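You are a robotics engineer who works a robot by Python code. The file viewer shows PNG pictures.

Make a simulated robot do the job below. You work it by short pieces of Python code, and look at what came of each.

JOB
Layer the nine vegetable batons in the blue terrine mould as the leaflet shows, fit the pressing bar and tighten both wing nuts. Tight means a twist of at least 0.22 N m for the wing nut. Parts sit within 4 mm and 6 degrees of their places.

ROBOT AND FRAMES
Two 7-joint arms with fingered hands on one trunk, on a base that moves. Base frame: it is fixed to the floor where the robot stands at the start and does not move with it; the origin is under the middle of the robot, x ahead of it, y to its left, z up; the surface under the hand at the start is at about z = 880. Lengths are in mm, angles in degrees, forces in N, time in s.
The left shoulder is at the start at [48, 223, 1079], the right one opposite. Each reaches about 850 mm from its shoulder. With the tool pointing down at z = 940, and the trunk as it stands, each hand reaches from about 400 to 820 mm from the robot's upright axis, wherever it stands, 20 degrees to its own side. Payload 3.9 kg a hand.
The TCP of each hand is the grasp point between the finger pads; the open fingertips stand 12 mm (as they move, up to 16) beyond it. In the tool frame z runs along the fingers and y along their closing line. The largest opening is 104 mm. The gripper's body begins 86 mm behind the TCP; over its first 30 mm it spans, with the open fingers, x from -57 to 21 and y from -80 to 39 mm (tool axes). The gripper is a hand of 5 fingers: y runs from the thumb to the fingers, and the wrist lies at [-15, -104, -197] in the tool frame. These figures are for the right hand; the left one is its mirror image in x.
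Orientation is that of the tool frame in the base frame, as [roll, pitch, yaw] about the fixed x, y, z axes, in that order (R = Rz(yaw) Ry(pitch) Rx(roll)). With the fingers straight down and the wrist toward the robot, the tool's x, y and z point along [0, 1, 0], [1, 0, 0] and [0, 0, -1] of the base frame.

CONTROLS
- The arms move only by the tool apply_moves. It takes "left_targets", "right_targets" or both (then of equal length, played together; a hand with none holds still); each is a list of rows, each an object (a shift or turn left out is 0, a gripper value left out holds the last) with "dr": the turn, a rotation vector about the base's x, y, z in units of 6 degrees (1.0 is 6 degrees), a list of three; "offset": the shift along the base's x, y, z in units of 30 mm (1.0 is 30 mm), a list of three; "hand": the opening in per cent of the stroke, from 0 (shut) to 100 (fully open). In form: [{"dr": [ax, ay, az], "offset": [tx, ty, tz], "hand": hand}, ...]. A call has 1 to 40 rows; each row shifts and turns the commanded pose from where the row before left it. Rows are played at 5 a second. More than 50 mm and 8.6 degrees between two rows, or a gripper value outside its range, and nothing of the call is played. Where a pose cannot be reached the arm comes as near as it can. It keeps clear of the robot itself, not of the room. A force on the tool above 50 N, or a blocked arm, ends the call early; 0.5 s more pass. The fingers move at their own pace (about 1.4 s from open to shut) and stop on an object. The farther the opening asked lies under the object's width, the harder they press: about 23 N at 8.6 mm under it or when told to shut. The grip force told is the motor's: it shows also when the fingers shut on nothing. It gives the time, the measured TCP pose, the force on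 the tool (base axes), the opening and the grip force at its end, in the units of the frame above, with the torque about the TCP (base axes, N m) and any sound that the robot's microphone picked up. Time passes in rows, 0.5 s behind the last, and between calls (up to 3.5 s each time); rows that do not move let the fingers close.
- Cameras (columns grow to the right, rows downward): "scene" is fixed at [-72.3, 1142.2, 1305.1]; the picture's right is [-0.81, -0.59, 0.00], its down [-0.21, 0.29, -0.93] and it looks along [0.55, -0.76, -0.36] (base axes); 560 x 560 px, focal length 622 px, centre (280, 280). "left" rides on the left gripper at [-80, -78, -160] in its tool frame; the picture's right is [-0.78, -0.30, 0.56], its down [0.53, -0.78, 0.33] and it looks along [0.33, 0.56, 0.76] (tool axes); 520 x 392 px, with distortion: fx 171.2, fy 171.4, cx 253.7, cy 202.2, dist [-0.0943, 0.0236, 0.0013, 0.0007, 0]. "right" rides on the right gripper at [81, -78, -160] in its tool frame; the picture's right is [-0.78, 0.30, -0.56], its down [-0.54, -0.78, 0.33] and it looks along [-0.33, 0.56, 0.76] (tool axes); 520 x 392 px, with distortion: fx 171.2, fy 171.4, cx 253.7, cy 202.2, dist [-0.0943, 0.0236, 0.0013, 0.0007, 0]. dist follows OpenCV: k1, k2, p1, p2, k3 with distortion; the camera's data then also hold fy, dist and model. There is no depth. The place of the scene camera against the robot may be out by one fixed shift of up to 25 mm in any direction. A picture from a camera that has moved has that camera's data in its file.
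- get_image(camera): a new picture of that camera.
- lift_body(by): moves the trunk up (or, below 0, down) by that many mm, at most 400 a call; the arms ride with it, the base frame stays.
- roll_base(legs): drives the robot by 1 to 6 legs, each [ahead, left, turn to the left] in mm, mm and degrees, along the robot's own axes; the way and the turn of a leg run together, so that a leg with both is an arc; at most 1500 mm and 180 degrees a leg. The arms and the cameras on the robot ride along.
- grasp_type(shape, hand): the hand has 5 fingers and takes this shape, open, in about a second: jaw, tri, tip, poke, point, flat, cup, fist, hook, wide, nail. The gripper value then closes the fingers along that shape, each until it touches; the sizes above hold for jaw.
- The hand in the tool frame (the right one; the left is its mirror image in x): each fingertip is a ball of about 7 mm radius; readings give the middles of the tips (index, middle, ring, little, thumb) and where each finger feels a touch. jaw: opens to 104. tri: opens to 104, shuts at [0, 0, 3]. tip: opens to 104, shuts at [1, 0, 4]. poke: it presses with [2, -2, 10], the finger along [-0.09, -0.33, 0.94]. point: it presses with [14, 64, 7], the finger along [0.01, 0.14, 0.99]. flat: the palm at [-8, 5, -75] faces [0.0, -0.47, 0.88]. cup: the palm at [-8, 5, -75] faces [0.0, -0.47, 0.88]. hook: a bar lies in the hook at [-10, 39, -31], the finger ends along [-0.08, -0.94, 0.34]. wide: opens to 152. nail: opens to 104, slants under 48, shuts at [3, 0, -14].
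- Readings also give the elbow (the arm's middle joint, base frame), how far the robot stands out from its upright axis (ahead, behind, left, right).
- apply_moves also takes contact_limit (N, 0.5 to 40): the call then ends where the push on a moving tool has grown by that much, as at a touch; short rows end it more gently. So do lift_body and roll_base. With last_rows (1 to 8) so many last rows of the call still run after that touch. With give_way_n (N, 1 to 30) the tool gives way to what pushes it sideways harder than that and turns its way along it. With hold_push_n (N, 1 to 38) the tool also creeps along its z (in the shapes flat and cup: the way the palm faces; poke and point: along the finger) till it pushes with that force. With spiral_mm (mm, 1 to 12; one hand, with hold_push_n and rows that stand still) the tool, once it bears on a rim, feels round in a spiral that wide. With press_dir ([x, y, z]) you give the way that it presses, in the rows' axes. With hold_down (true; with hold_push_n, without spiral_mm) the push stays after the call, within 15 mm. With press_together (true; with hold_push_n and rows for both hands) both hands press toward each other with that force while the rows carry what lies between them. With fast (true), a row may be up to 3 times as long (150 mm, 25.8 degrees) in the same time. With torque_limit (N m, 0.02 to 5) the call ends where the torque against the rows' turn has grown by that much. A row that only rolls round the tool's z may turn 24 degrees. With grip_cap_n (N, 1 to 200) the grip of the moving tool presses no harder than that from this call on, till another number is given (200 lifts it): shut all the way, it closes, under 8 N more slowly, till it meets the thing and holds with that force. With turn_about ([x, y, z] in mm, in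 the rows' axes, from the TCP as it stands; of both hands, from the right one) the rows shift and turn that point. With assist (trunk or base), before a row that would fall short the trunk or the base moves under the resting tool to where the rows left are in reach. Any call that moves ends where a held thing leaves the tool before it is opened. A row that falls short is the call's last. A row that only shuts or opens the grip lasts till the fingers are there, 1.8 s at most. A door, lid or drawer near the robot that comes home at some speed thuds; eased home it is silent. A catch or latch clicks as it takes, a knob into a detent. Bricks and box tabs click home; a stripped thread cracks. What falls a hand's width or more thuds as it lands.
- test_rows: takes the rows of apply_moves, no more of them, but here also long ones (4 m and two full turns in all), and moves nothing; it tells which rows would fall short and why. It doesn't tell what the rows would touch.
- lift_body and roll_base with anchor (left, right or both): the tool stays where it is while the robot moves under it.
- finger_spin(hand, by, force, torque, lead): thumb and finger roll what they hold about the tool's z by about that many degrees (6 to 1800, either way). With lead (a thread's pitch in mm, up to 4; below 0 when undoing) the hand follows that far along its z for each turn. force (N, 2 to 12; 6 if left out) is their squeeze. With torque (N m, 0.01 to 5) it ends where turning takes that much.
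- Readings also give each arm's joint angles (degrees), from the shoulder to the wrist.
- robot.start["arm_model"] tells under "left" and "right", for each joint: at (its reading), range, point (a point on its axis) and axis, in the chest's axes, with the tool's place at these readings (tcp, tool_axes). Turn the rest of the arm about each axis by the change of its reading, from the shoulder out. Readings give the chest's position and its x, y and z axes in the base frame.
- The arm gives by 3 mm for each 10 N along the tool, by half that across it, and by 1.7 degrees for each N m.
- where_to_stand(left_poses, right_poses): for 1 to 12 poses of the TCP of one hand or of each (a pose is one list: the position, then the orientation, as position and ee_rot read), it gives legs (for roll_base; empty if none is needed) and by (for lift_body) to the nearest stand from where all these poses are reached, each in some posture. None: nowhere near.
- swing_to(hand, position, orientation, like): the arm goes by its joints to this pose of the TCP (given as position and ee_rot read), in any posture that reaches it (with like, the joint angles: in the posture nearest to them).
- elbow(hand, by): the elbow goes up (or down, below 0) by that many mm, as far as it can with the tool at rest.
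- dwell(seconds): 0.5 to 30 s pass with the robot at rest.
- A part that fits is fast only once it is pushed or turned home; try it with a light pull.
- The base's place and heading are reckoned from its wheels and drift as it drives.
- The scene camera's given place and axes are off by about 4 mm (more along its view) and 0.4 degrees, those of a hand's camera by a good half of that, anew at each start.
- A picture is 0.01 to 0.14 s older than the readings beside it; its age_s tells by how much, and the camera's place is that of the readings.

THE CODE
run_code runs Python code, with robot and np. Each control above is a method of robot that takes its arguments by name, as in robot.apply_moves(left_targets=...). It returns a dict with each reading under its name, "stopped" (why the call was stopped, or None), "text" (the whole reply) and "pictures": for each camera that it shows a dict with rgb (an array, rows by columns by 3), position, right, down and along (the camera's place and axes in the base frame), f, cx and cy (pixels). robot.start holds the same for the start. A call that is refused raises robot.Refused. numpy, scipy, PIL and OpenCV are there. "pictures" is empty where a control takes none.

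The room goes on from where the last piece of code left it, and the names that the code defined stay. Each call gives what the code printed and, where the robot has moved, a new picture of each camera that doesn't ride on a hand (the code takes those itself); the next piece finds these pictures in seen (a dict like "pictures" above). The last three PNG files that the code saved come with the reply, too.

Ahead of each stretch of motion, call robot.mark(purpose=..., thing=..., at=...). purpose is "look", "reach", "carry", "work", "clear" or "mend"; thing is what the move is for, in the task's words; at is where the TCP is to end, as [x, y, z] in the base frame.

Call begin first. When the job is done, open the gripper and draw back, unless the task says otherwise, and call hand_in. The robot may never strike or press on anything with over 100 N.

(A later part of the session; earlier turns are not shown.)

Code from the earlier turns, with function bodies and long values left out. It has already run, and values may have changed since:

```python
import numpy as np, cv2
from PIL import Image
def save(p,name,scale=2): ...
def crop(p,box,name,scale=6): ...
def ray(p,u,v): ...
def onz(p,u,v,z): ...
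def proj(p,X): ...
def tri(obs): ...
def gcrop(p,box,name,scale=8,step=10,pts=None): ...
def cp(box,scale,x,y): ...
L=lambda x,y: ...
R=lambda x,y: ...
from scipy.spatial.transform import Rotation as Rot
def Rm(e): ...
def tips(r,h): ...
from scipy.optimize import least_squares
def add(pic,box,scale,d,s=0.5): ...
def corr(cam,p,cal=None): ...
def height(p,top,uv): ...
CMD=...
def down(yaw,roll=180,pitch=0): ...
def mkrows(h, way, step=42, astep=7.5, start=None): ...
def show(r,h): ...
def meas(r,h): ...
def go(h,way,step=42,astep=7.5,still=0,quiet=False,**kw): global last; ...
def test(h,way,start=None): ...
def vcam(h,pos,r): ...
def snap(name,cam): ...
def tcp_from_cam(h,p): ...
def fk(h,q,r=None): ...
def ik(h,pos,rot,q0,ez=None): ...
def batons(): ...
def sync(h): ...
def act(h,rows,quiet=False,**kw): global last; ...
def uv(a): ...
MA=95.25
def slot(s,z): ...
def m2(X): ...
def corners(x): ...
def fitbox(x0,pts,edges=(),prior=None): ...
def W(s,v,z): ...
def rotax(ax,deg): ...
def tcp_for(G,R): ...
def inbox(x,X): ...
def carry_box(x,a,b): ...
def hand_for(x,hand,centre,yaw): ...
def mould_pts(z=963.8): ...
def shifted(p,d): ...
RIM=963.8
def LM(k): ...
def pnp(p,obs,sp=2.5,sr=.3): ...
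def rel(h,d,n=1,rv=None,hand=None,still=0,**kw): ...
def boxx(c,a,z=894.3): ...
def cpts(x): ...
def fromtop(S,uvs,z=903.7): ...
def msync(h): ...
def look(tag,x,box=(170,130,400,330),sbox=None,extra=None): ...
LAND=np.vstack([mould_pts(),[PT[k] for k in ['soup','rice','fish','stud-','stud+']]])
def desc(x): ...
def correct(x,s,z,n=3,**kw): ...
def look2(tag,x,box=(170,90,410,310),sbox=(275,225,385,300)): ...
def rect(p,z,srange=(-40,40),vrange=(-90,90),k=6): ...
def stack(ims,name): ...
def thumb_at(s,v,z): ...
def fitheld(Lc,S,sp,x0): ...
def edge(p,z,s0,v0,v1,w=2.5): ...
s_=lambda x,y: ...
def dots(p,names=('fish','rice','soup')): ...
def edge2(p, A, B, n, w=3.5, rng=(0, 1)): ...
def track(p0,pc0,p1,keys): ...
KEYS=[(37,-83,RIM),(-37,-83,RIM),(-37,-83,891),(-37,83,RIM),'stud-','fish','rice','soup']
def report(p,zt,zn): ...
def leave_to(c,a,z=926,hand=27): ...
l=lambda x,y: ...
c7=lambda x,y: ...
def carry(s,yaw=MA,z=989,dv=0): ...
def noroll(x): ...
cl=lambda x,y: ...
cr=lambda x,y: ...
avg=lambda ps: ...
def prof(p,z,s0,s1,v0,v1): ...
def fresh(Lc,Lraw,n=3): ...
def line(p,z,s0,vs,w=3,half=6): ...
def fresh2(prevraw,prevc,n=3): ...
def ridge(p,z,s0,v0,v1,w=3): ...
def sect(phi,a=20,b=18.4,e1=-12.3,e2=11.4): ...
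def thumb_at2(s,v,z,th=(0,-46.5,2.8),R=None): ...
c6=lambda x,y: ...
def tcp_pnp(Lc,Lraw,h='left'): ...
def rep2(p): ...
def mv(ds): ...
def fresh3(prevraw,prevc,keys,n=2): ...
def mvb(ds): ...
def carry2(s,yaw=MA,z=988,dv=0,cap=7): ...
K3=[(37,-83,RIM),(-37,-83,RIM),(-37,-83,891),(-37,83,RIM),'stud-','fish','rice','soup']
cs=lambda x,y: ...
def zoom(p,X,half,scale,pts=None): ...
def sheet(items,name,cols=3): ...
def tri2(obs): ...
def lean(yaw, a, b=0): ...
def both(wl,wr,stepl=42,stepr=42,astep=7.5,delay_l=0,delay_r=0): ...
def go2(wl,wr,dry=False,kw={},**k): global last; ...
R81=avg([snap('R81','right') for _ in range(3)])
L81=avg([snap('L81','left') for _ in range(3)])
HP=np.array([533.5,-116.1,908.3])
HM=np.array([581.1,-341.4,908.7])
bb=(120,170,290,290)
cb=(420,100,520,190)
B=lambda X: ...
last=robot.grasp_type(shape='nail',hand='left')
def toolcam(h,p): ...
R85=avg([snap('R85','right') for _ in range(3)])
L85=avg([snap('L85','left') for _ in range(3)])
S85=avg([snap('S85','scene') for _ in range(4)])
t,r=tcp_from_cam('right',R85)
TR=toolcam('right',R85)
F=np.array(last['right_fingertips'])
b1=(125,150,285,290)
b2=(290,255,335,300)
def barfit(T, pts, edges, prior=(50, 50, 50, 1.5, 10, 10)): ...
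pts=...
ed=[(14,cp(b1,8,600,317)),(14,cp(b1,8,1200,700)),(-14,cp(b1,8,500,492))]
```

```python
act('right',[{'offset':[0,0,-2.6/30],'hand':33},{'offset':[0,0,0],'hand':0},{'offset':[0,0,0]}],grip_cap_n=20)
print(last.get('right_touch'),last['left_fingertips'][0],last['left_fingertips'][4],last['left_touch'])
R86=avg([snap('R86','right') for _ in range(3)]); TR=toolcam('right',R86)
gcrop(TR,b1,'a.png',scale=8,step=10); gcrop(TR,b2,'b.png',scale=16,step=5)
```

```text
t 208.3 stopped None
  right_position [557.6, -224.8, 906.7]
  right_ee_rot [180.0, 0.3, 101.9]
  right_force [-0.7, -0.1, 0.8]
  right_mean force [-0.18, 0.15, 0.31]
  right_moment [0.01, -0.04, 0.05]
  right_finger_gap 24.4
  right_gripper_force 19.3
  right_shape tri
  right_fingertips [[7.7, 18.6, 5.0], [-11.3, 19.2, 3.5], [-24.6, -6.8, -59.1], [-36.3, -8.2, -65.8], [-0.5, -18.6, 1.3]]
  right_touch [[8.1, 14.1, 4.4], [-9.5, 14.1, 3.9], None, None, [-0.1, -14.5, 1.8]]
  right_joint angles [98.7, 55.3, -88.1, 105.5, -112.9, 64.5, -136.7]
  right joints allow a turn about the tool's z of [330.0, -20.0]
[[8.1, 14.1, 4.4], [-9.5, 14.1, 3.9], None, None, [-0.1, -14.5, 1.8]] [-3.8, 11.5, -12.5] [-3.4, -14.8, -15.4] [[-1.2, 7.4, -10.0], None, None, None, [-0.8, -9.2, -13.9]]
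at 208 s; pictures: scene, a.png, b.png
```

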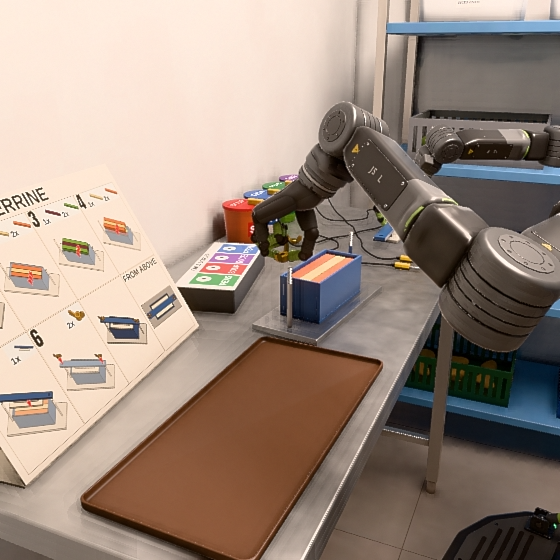

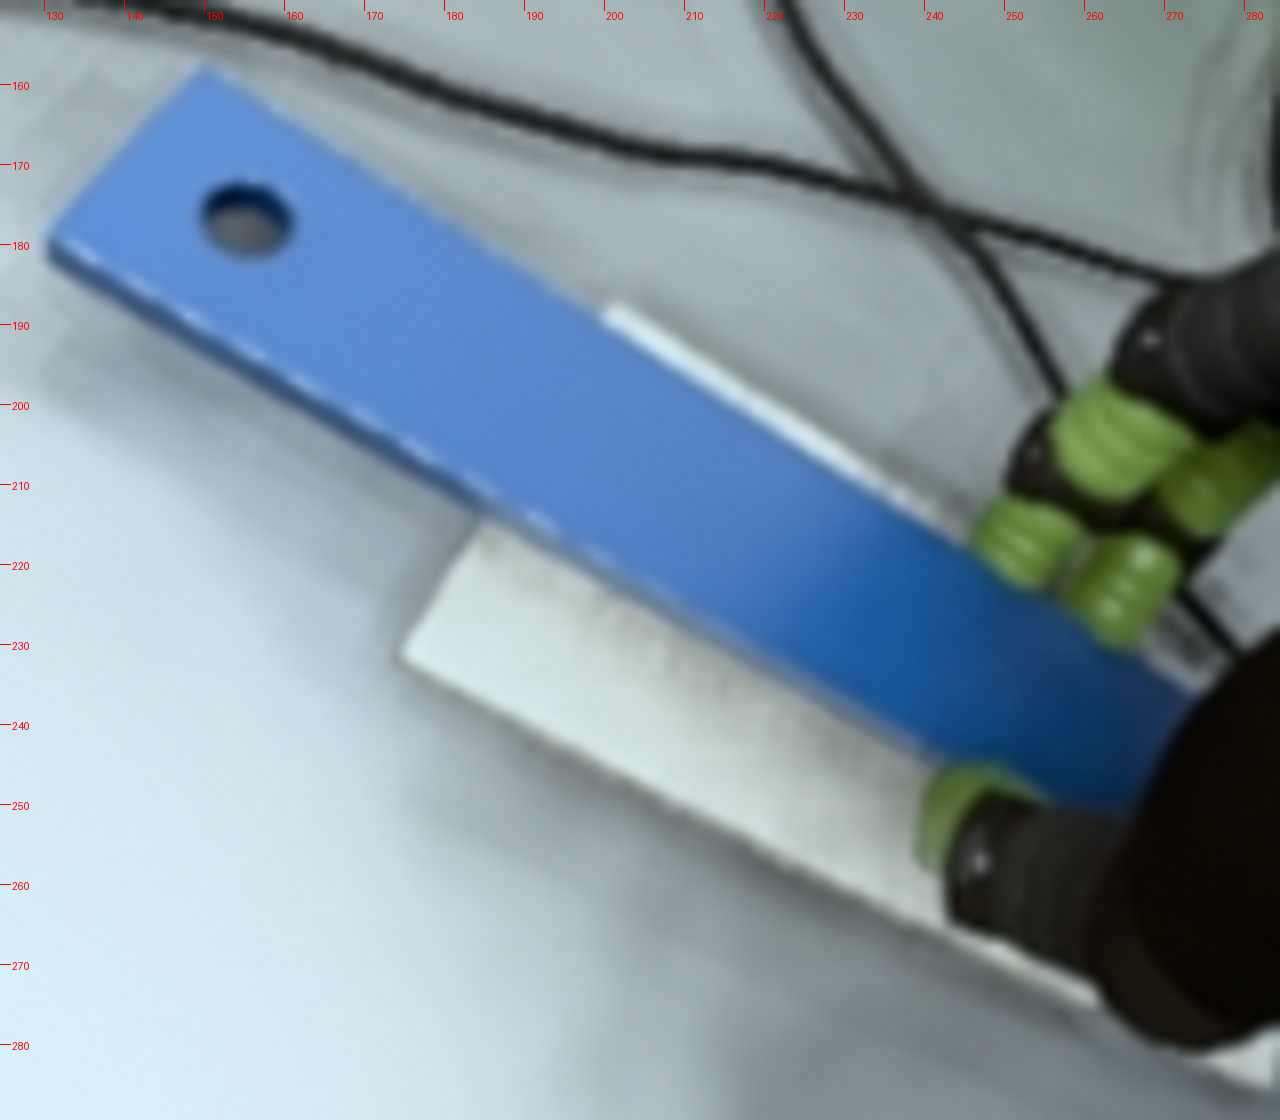

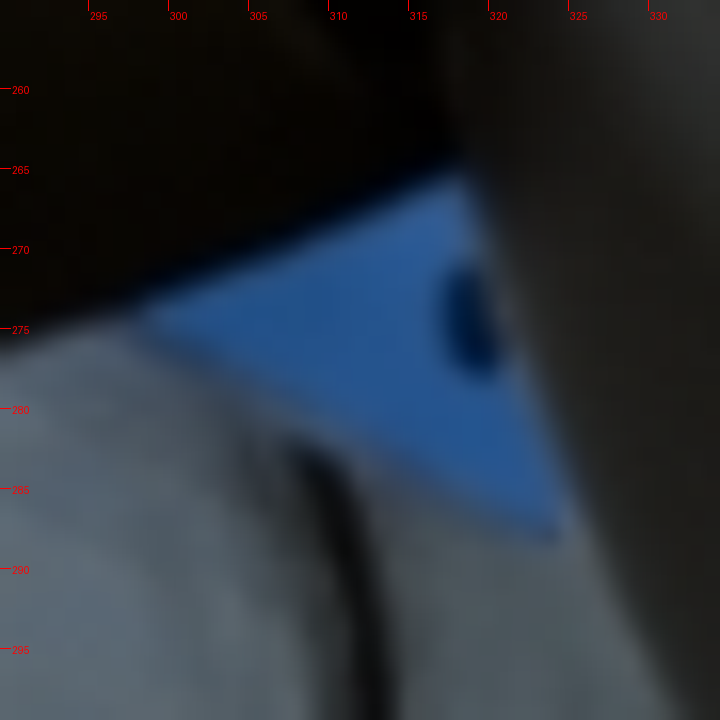

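```python
robot.mark(purpose='carry',thing='pressing bar',at=[447,277,984])
msync('right'); p0,r0=CMD['right']
w=[(p0+[0,0,14],r0,None,7),(p0+[-4,6,65],r0,None,26),([520,-110,1025],down(99.5),None,38),([447.3,147,1040],down(MA),None,38)]
print(test('right',w).split('\n')[0])
go('right',w,still=1)
print(last.get('right_touch'),last['right_elbow'])
R87=avg([snap('R87','right') for _ in range(3)]); L87=avg([snap('L87','left') for _ in range(3)]); S87=avg([snap('S87','scene') for _ in range(4)])
Image.fromarray(R87['rgb']).resize((1560,1176),Image.BICUBIC).save('r.png')
Image.fromarray(L87['rgb']).resize((1560,1176),Image.BICUBIC).save('l.png')
```

```text
every row is in reach
t 212.2 stopped None
  right_position [447.1, 144.6, 1038.3]
  right_ee_rot [-179.8, 0.0, 95.5]
  right_force [-0.7, -0.2, -1.9]
  right_moment [0.01, 0.0, 0.01]
  right_finger_gap 22.7
  right_gripper_force 20.1
  right_shape tri
  right_fingertips [[8.0, 17.8, 4.0], [-10.2, 18.2, 4.1], [-25.8, -5.0, -64.5], [-38.0, -5.5, -70.8], [0.8, -19.4, 2.9]]
  right_touch [[8.6, 14.4, 4.8], [-9.6, 13.3, 4.2], None, None, [0.4, -13.4, 2.7]]
  right_joint angles [120.1, -3.2, -85.3, 89.2, -104.1, 91.8, -93.1]
  right joints allow a turn about the tool's z of [50.0, -60.0]
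  rows 17 cmd [ 447.3  147.  1040. ] err [-0.2 -2.4 -1.7]
[[8.6, 14.4, 4.8], [-9.6, 13.3, 4.2], None, None, [0.4, -13.4, 2.7]] [344.5, -186.4, 1208.8]
at 212 s; pictures: scene, r.png, l.png
```

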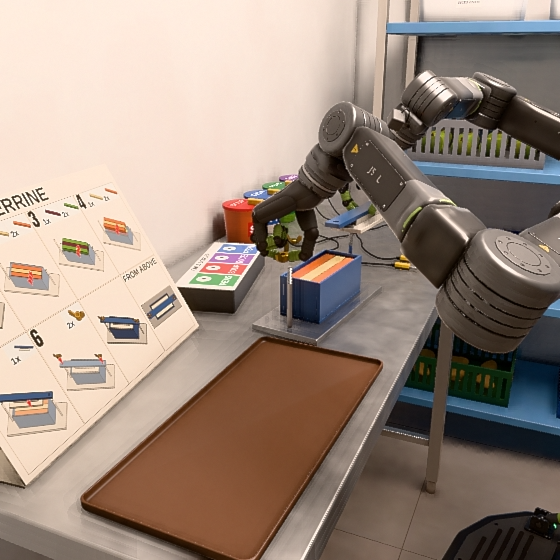

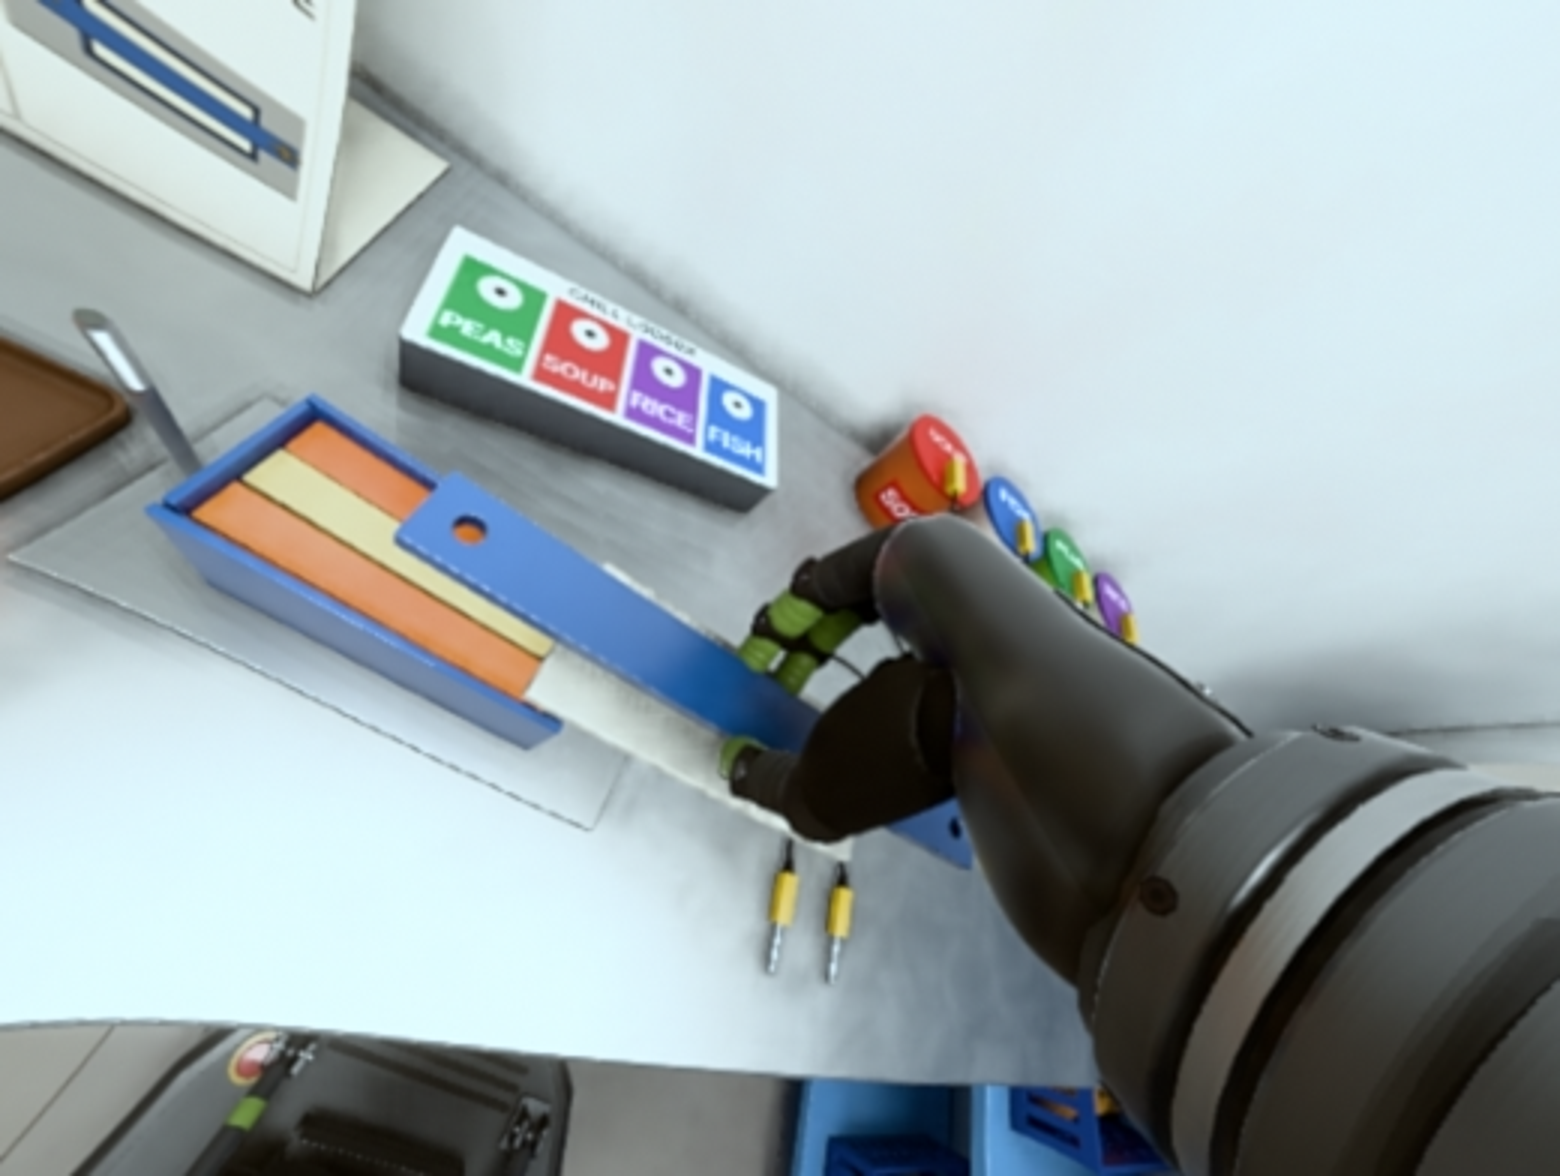

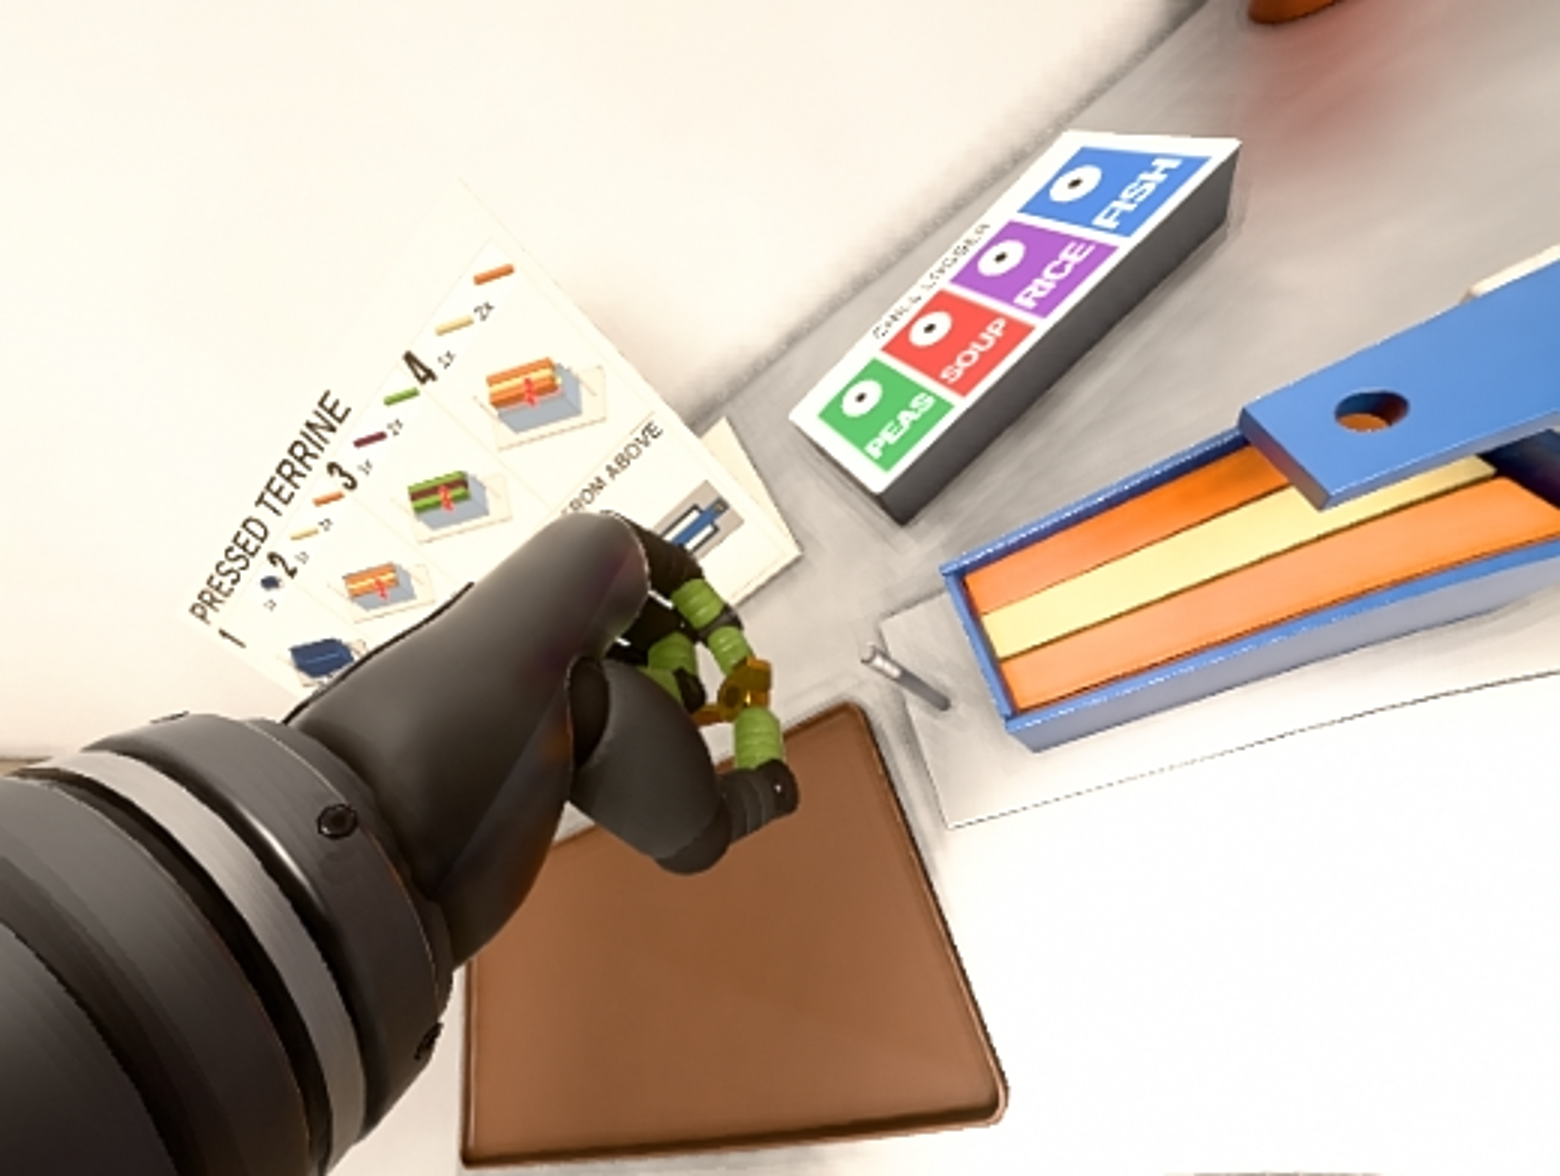

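```python
pre=last
last=robot.roll_base(legs=[[0,131,0]]); print(last['text'])
msync('left'); msync('right')
R88=avg([snap('R88','right') for _ in range(3)]); L88=avg([snap('L88','left') for _ in range(3)]); S88=avg([snap('S88','scene') for _ in range(4)])
Image.fromarray(R88['rgb']).resize((1560,1176),Image.BICUBIC).save('r.png')
Image.fromarray(L88['rgb']).resize((1560,1176),Image.BICUBIC).save('l.png')
```

```text
time: 214.0
left_position: [425.4, 562.1, 1011.3]
left_ee_rot: [-180.0, 0.1, 103.7]
left_force: [0.2, -0.4, 0.6]
left_moment: [-0.03, -0.02, 0.01]
left_finger_gap: 12.4
left_gripper_force: 3.6
left_shape: nail
left_fingertips: [[-3.7, 13.3, -14.5], [8.9, -2.5, -55.0], [25.0, -5.3, -61.7], [37.2, -7.5, -67.5], [-3.2, -14.6, -15.6]]
left_touch: [[-1.7, 8.6, -10.5], -, -, -, [-1.3, -9.1, -13.5]]
left_joint angles: [110.4, 88.6, -77.7, 118.6, 76.9, -85.1, 42.3]
left_elbow: [71.9, 681.5, 1094.6]
right_position: [448.1, 277.3, 1037.2]
right_ee_rot: [-179.8, 0.2, 95.2]
right_force: [0.5, 0.1, -3.4]
right_moment: [0.0, 0.0, -0.01]
right_finger_gap: 22.7
right_gripper_force: 20.0
right_shape: tri
right_fingertips: [[8.0, 17.8, 4.0], [-10.2, 18.2, 4.1], [-25.8, -5.0, -64.5], [-38.0, -5.5, -70.8], [0.8, -19.4, 2.9]]
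right_touch: [[7.6, 13.9, 3.7], [-10.1, 14.1, 3.4], -, -, [0.2, -13.8, 3.3]]
right_joint angles: [120.1, -3.5, -85.3, 89.0, -104.1, 91.8, -93.1]
right_elbow: [347.8, -49.4, 1210.5]
trunk travel left (down, up): [-204.0, 187.0]
robot x, y, heading: [1.1, 130.7, -0.1]
stands out: [505.0, 413.0, 620.0, 277.0]
chest position: [8.8, 135.7, 1086.9]
chest axes: [[0.9919, -0.0032, -0.1269], [0.0028, 1.0, -0.0038], [0.127, 0.0034, 0.9919]]
at 214 s; pictures: scene, r.png, l.png
```

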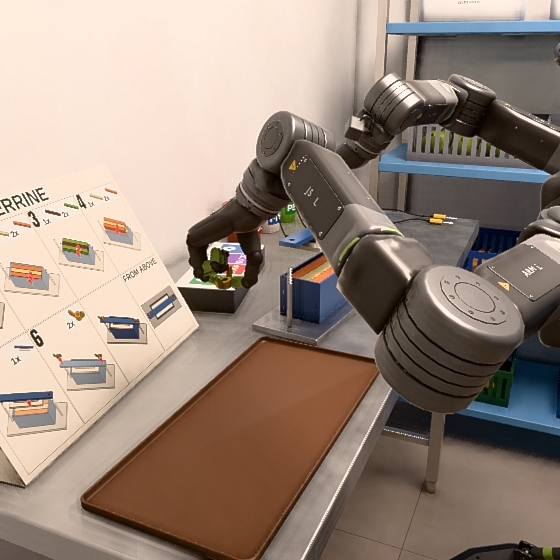

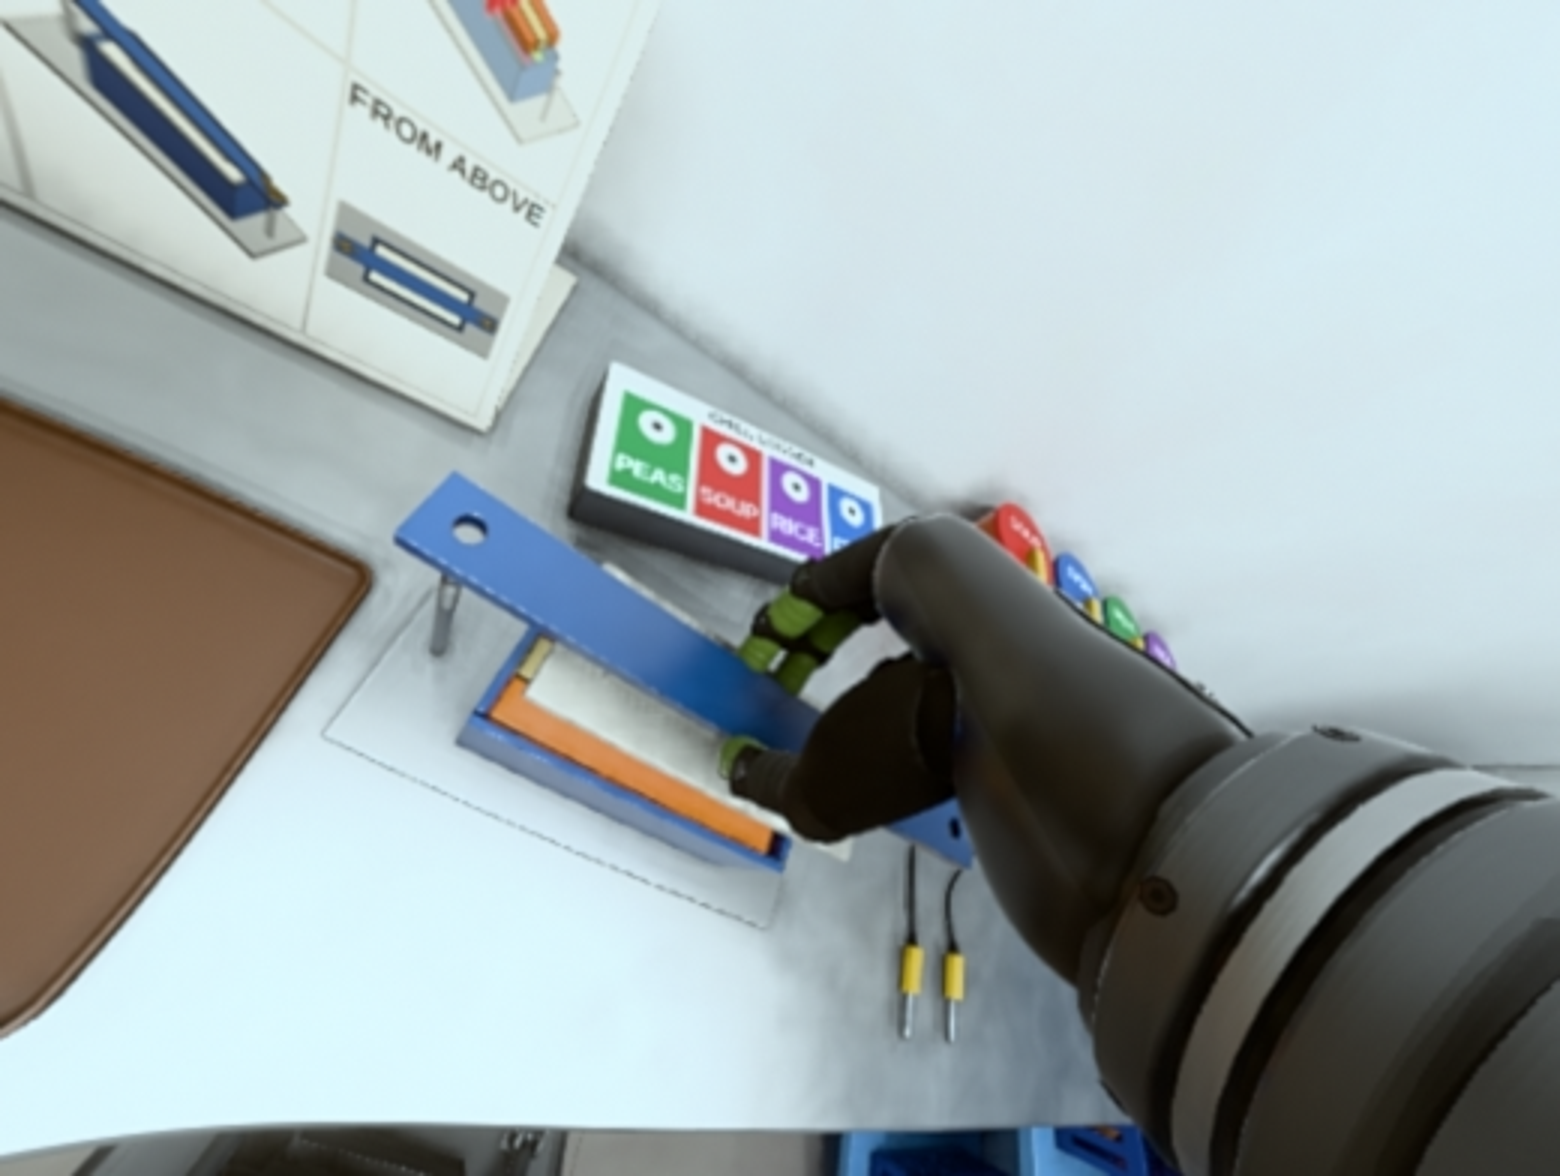

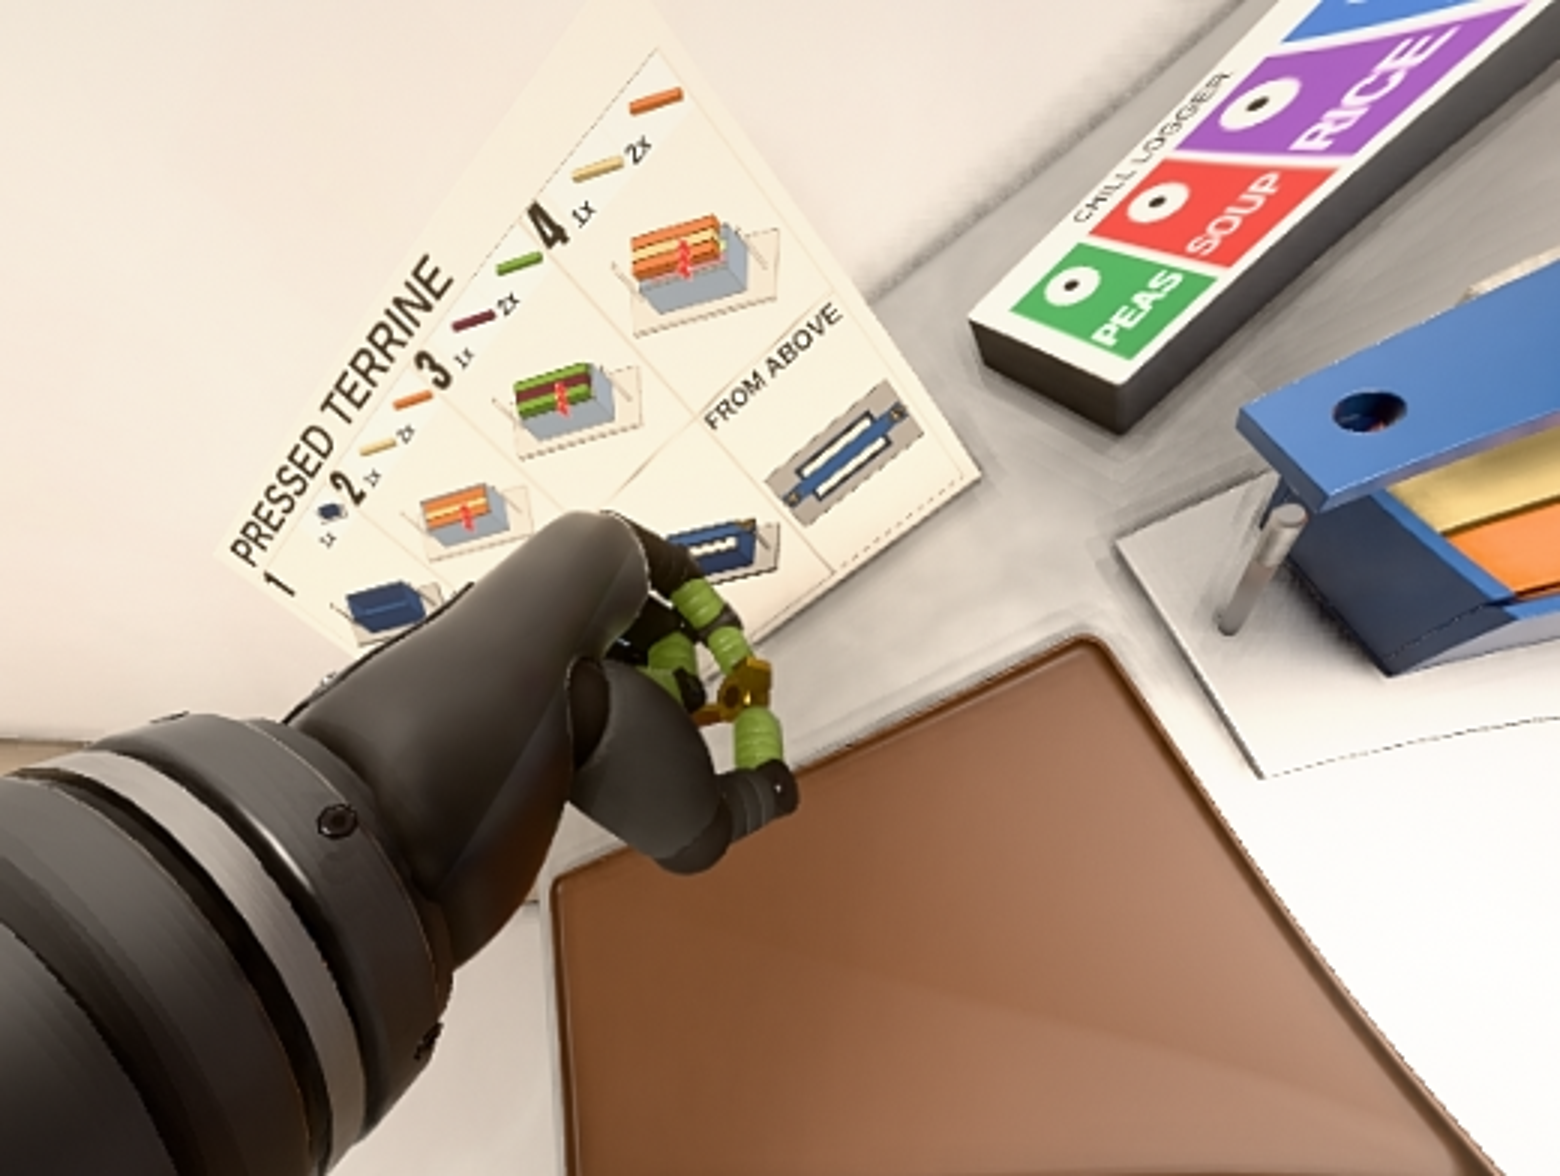

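```python
print(K3.keys() if isinstance(K3,dict) else K3, KEYS, LAND)
SP=np.array([437.0,391.7,995.4]); SM=np.array([457.8,161.5,994.2])
r1=(100,140,230,260); gcrop(R88,r1,'a.png',scale=9,step=10,pts=[SP,SP-[0,0,104],W(-37,83,RIM),W(-37,83,891),W(-37,-83,RIM)])
r2=(230,250,330,320); gcrop(R88,r2,'b.png',scale=12,step=10,pts=[SM,W(-37,-83,RIM),W(-37,-83,891)])
l1=(360,90,520,240); gcrop(L88,l1,'c.png',scale=8,step=10,pts=[SP,SP-[0,0,104],W(-37,83,RIM),W(-37,83,891)])
```

```text
[(37, -83, 963.8), (-37, -83, 963.8), (-37, -83, 891), (-37, 83, 963.8), 'stud-', 'fish', 'rice', 'soup'] [(37, -83, 963.8), (-37, -83, 963.8), (-37, -83, 891), (-37, 83, 963.8), 'stud-', 'fish', 'rice', 'soup'] [[422.6 196.4 963.8]
 [418.  191.  963.8]
 [408.3 351.7 963.8]
 [402.9 356.3 963.8]
 [486.3 202.3 963.8]
 [491.7 197.7 963.8]
 [472.  357.6 963.8]
 [476.6 363.  963.8]
 [656.6 326.8 929.5]
 [682.1 272.5 929.8]
 [708.  218.2 929.4]
 [457.8 161.5 994.2]
 [437.  391.7 995.4]]
at 214 s; pictures: a.png, b.png, c.png
```

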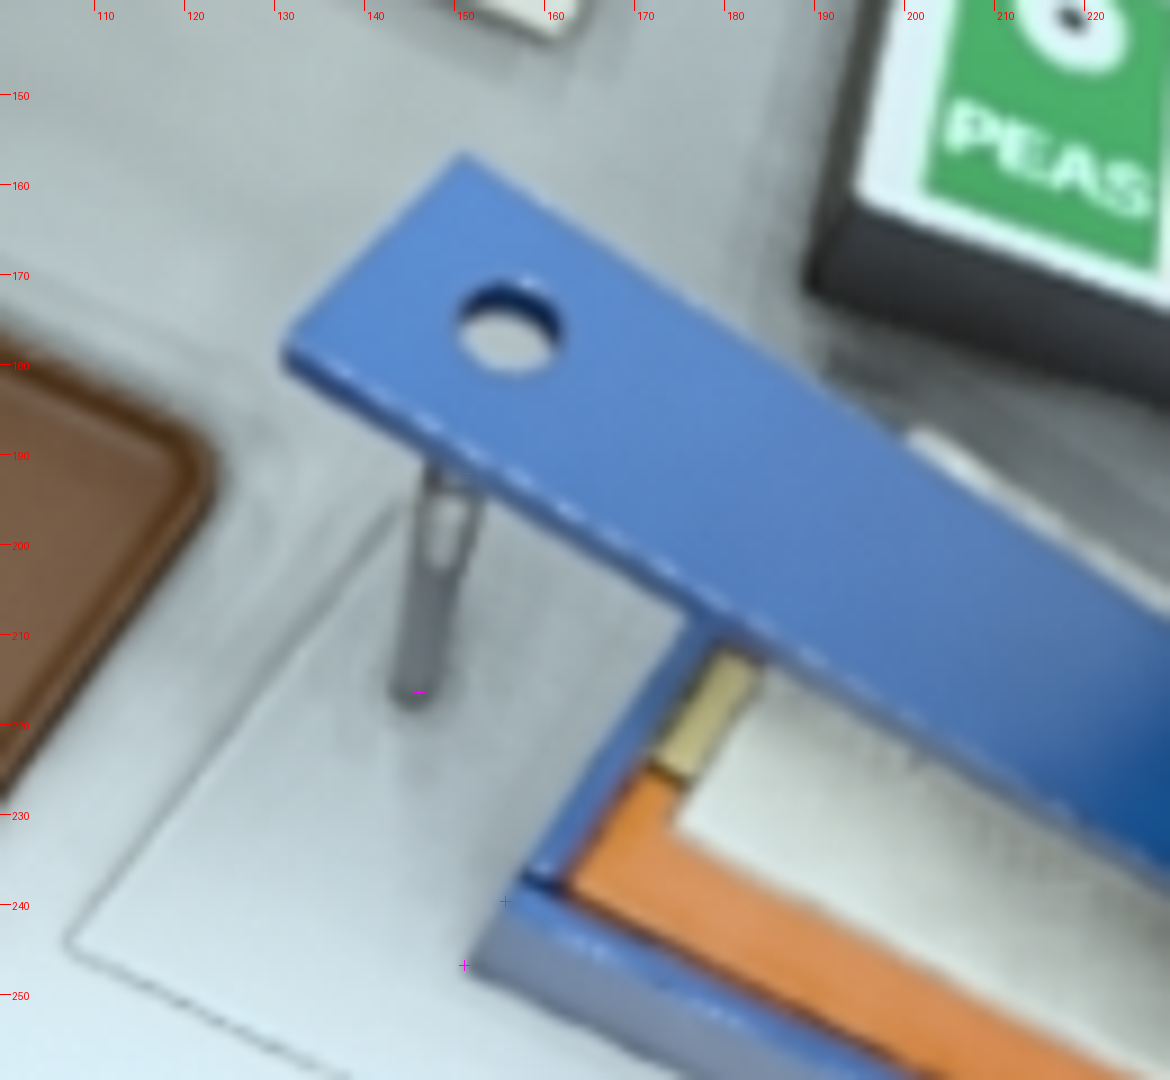

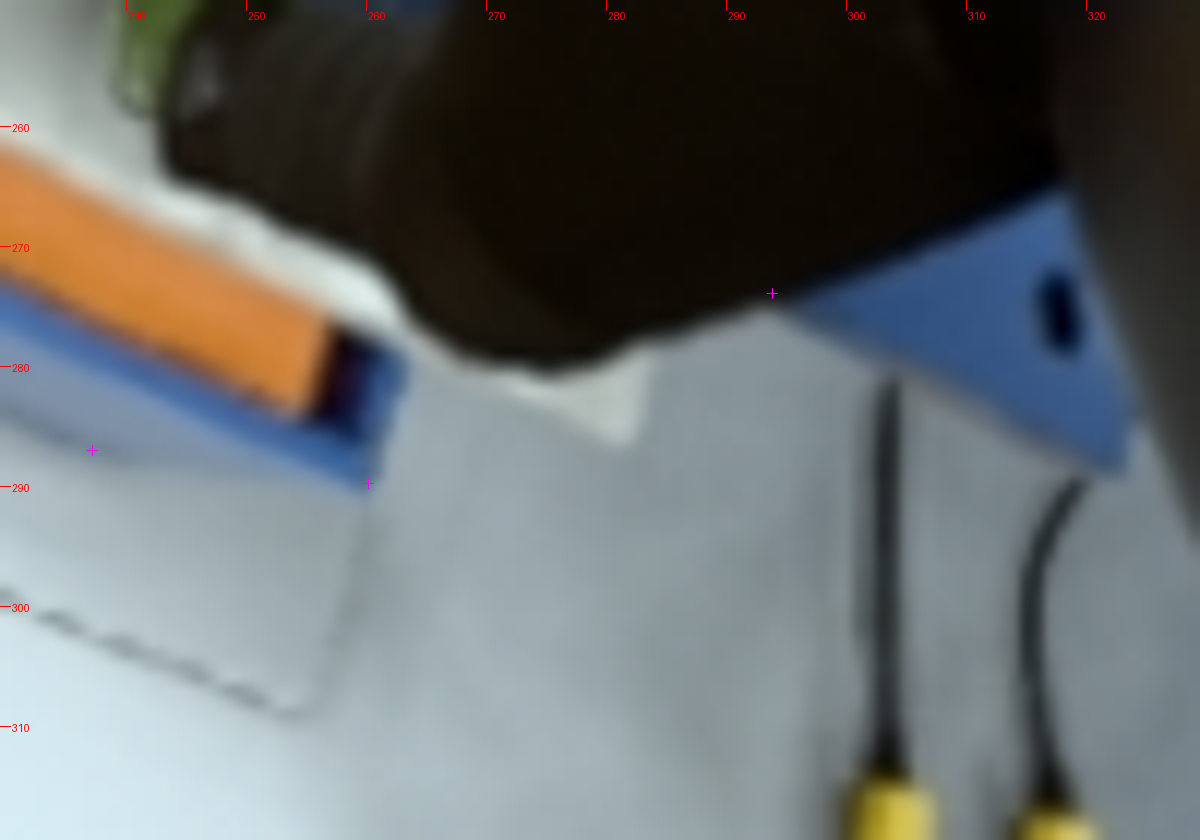

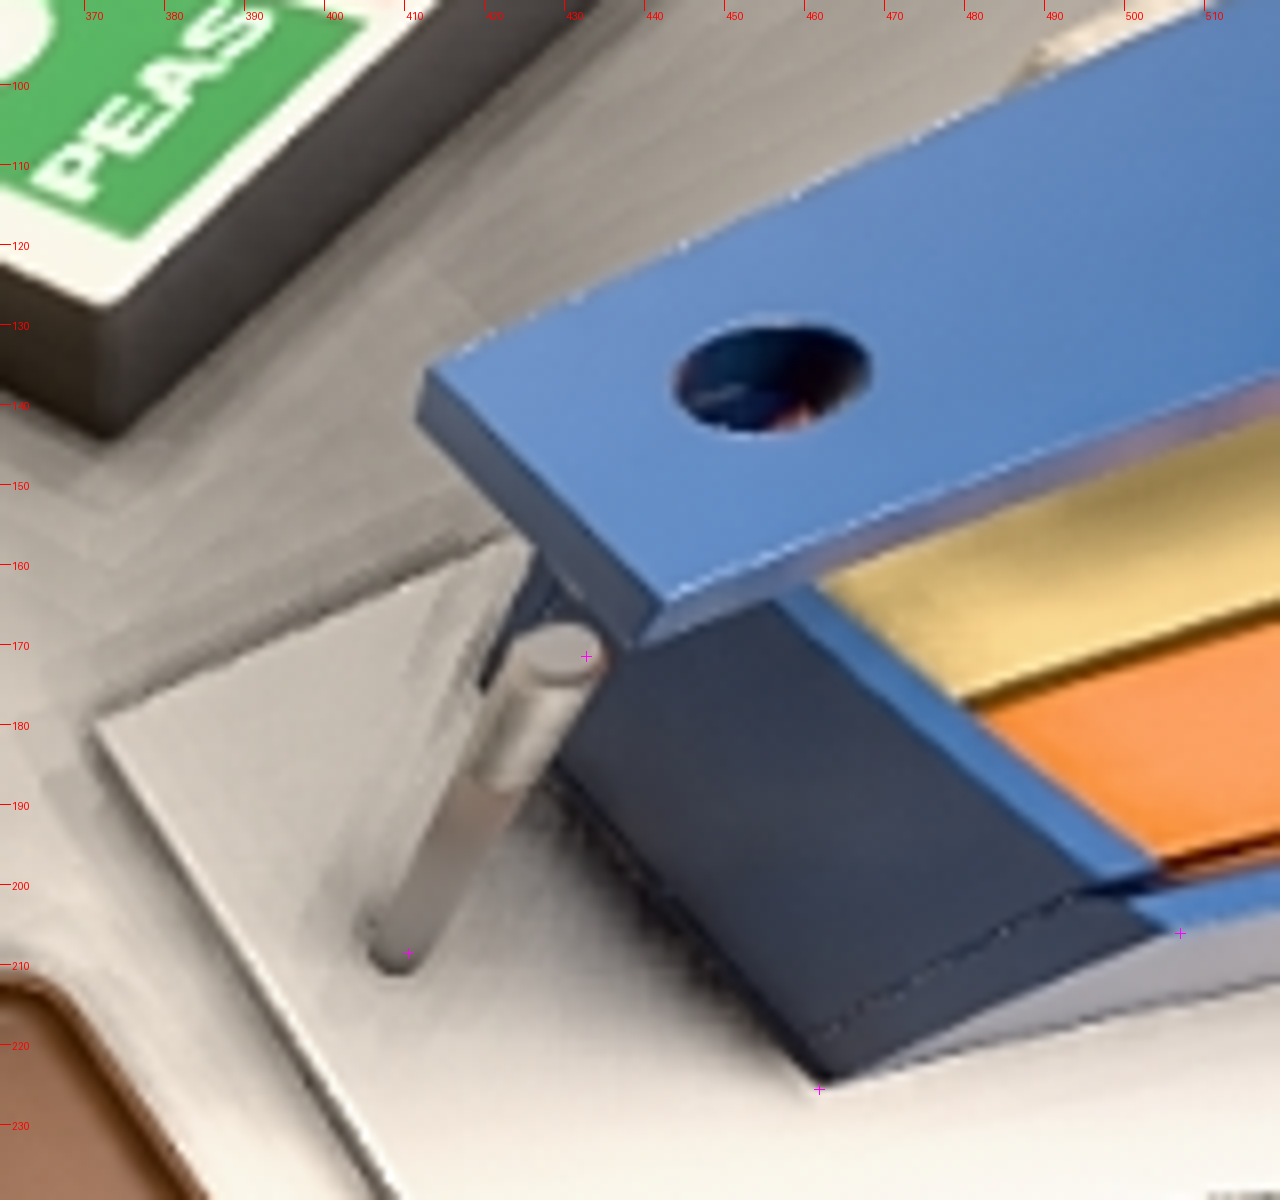

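```python
def dark(p,u,v,r=3):
    g=p['rgb'].astype(float).mean(2); u0,v0=int(round(u)),int(round(v))
    for _ in range(2):
        a=g[v0-r:v0+r+1,u0-r:u0+r+1]; w=np.clip(np.percentile(a,70)-a-25,0,None); yy,xx=np.mgrid[-r:r+1,-r:r+1]
        u,v=u0+(w*xx).sum()/w.sum(),v0+(w*yy).sum()/w.sum(); u0,v0=int(round(u)),int(round(v))
    return (u,v)
for k,p,q in [('soup',R88,(731,458)),('rice',R88,(796,486)),('fish',R88,(851,511)),('soup',L88,(1157,202)),('rice',L88,(1259,104))]:
    print(k,np.round(dark(p,q[0]/3-.33,q[1]/3-.33,2),1),proj(p,LM(k))[0])
s1=(268,215,338,300); gcrop(S88,s1,'a.png',scale=14,step=5,pts=[SP,SM,W(-37,83,RIM),W(37,83,RIM)])
gcrop(R87,(10,90,120,200),'b.png',scale=10,step=10,pts=[SP,SP-[0,0,104],W(-37,83,RIM),W(37,83,RIM)])
gcrop(L87,(270,175,360,260),'c.png',scale=12,step=10,pts=[SP,SP-[0,0,104],W(-37,83,RIM),W(37,83,RIM)])
```

```text
soup [243.6 152.5] [243.5 153.2]
rice [265.  161.9] [264.9 162.5]
fish [283.4 170. ] [283.1 170.7]
soup [385.1  66.9] [387.2  67.3]
rice [418.9  34.3] [421.1  34.4]
at 214 s; pictures: a.png, b.png, c.png
```

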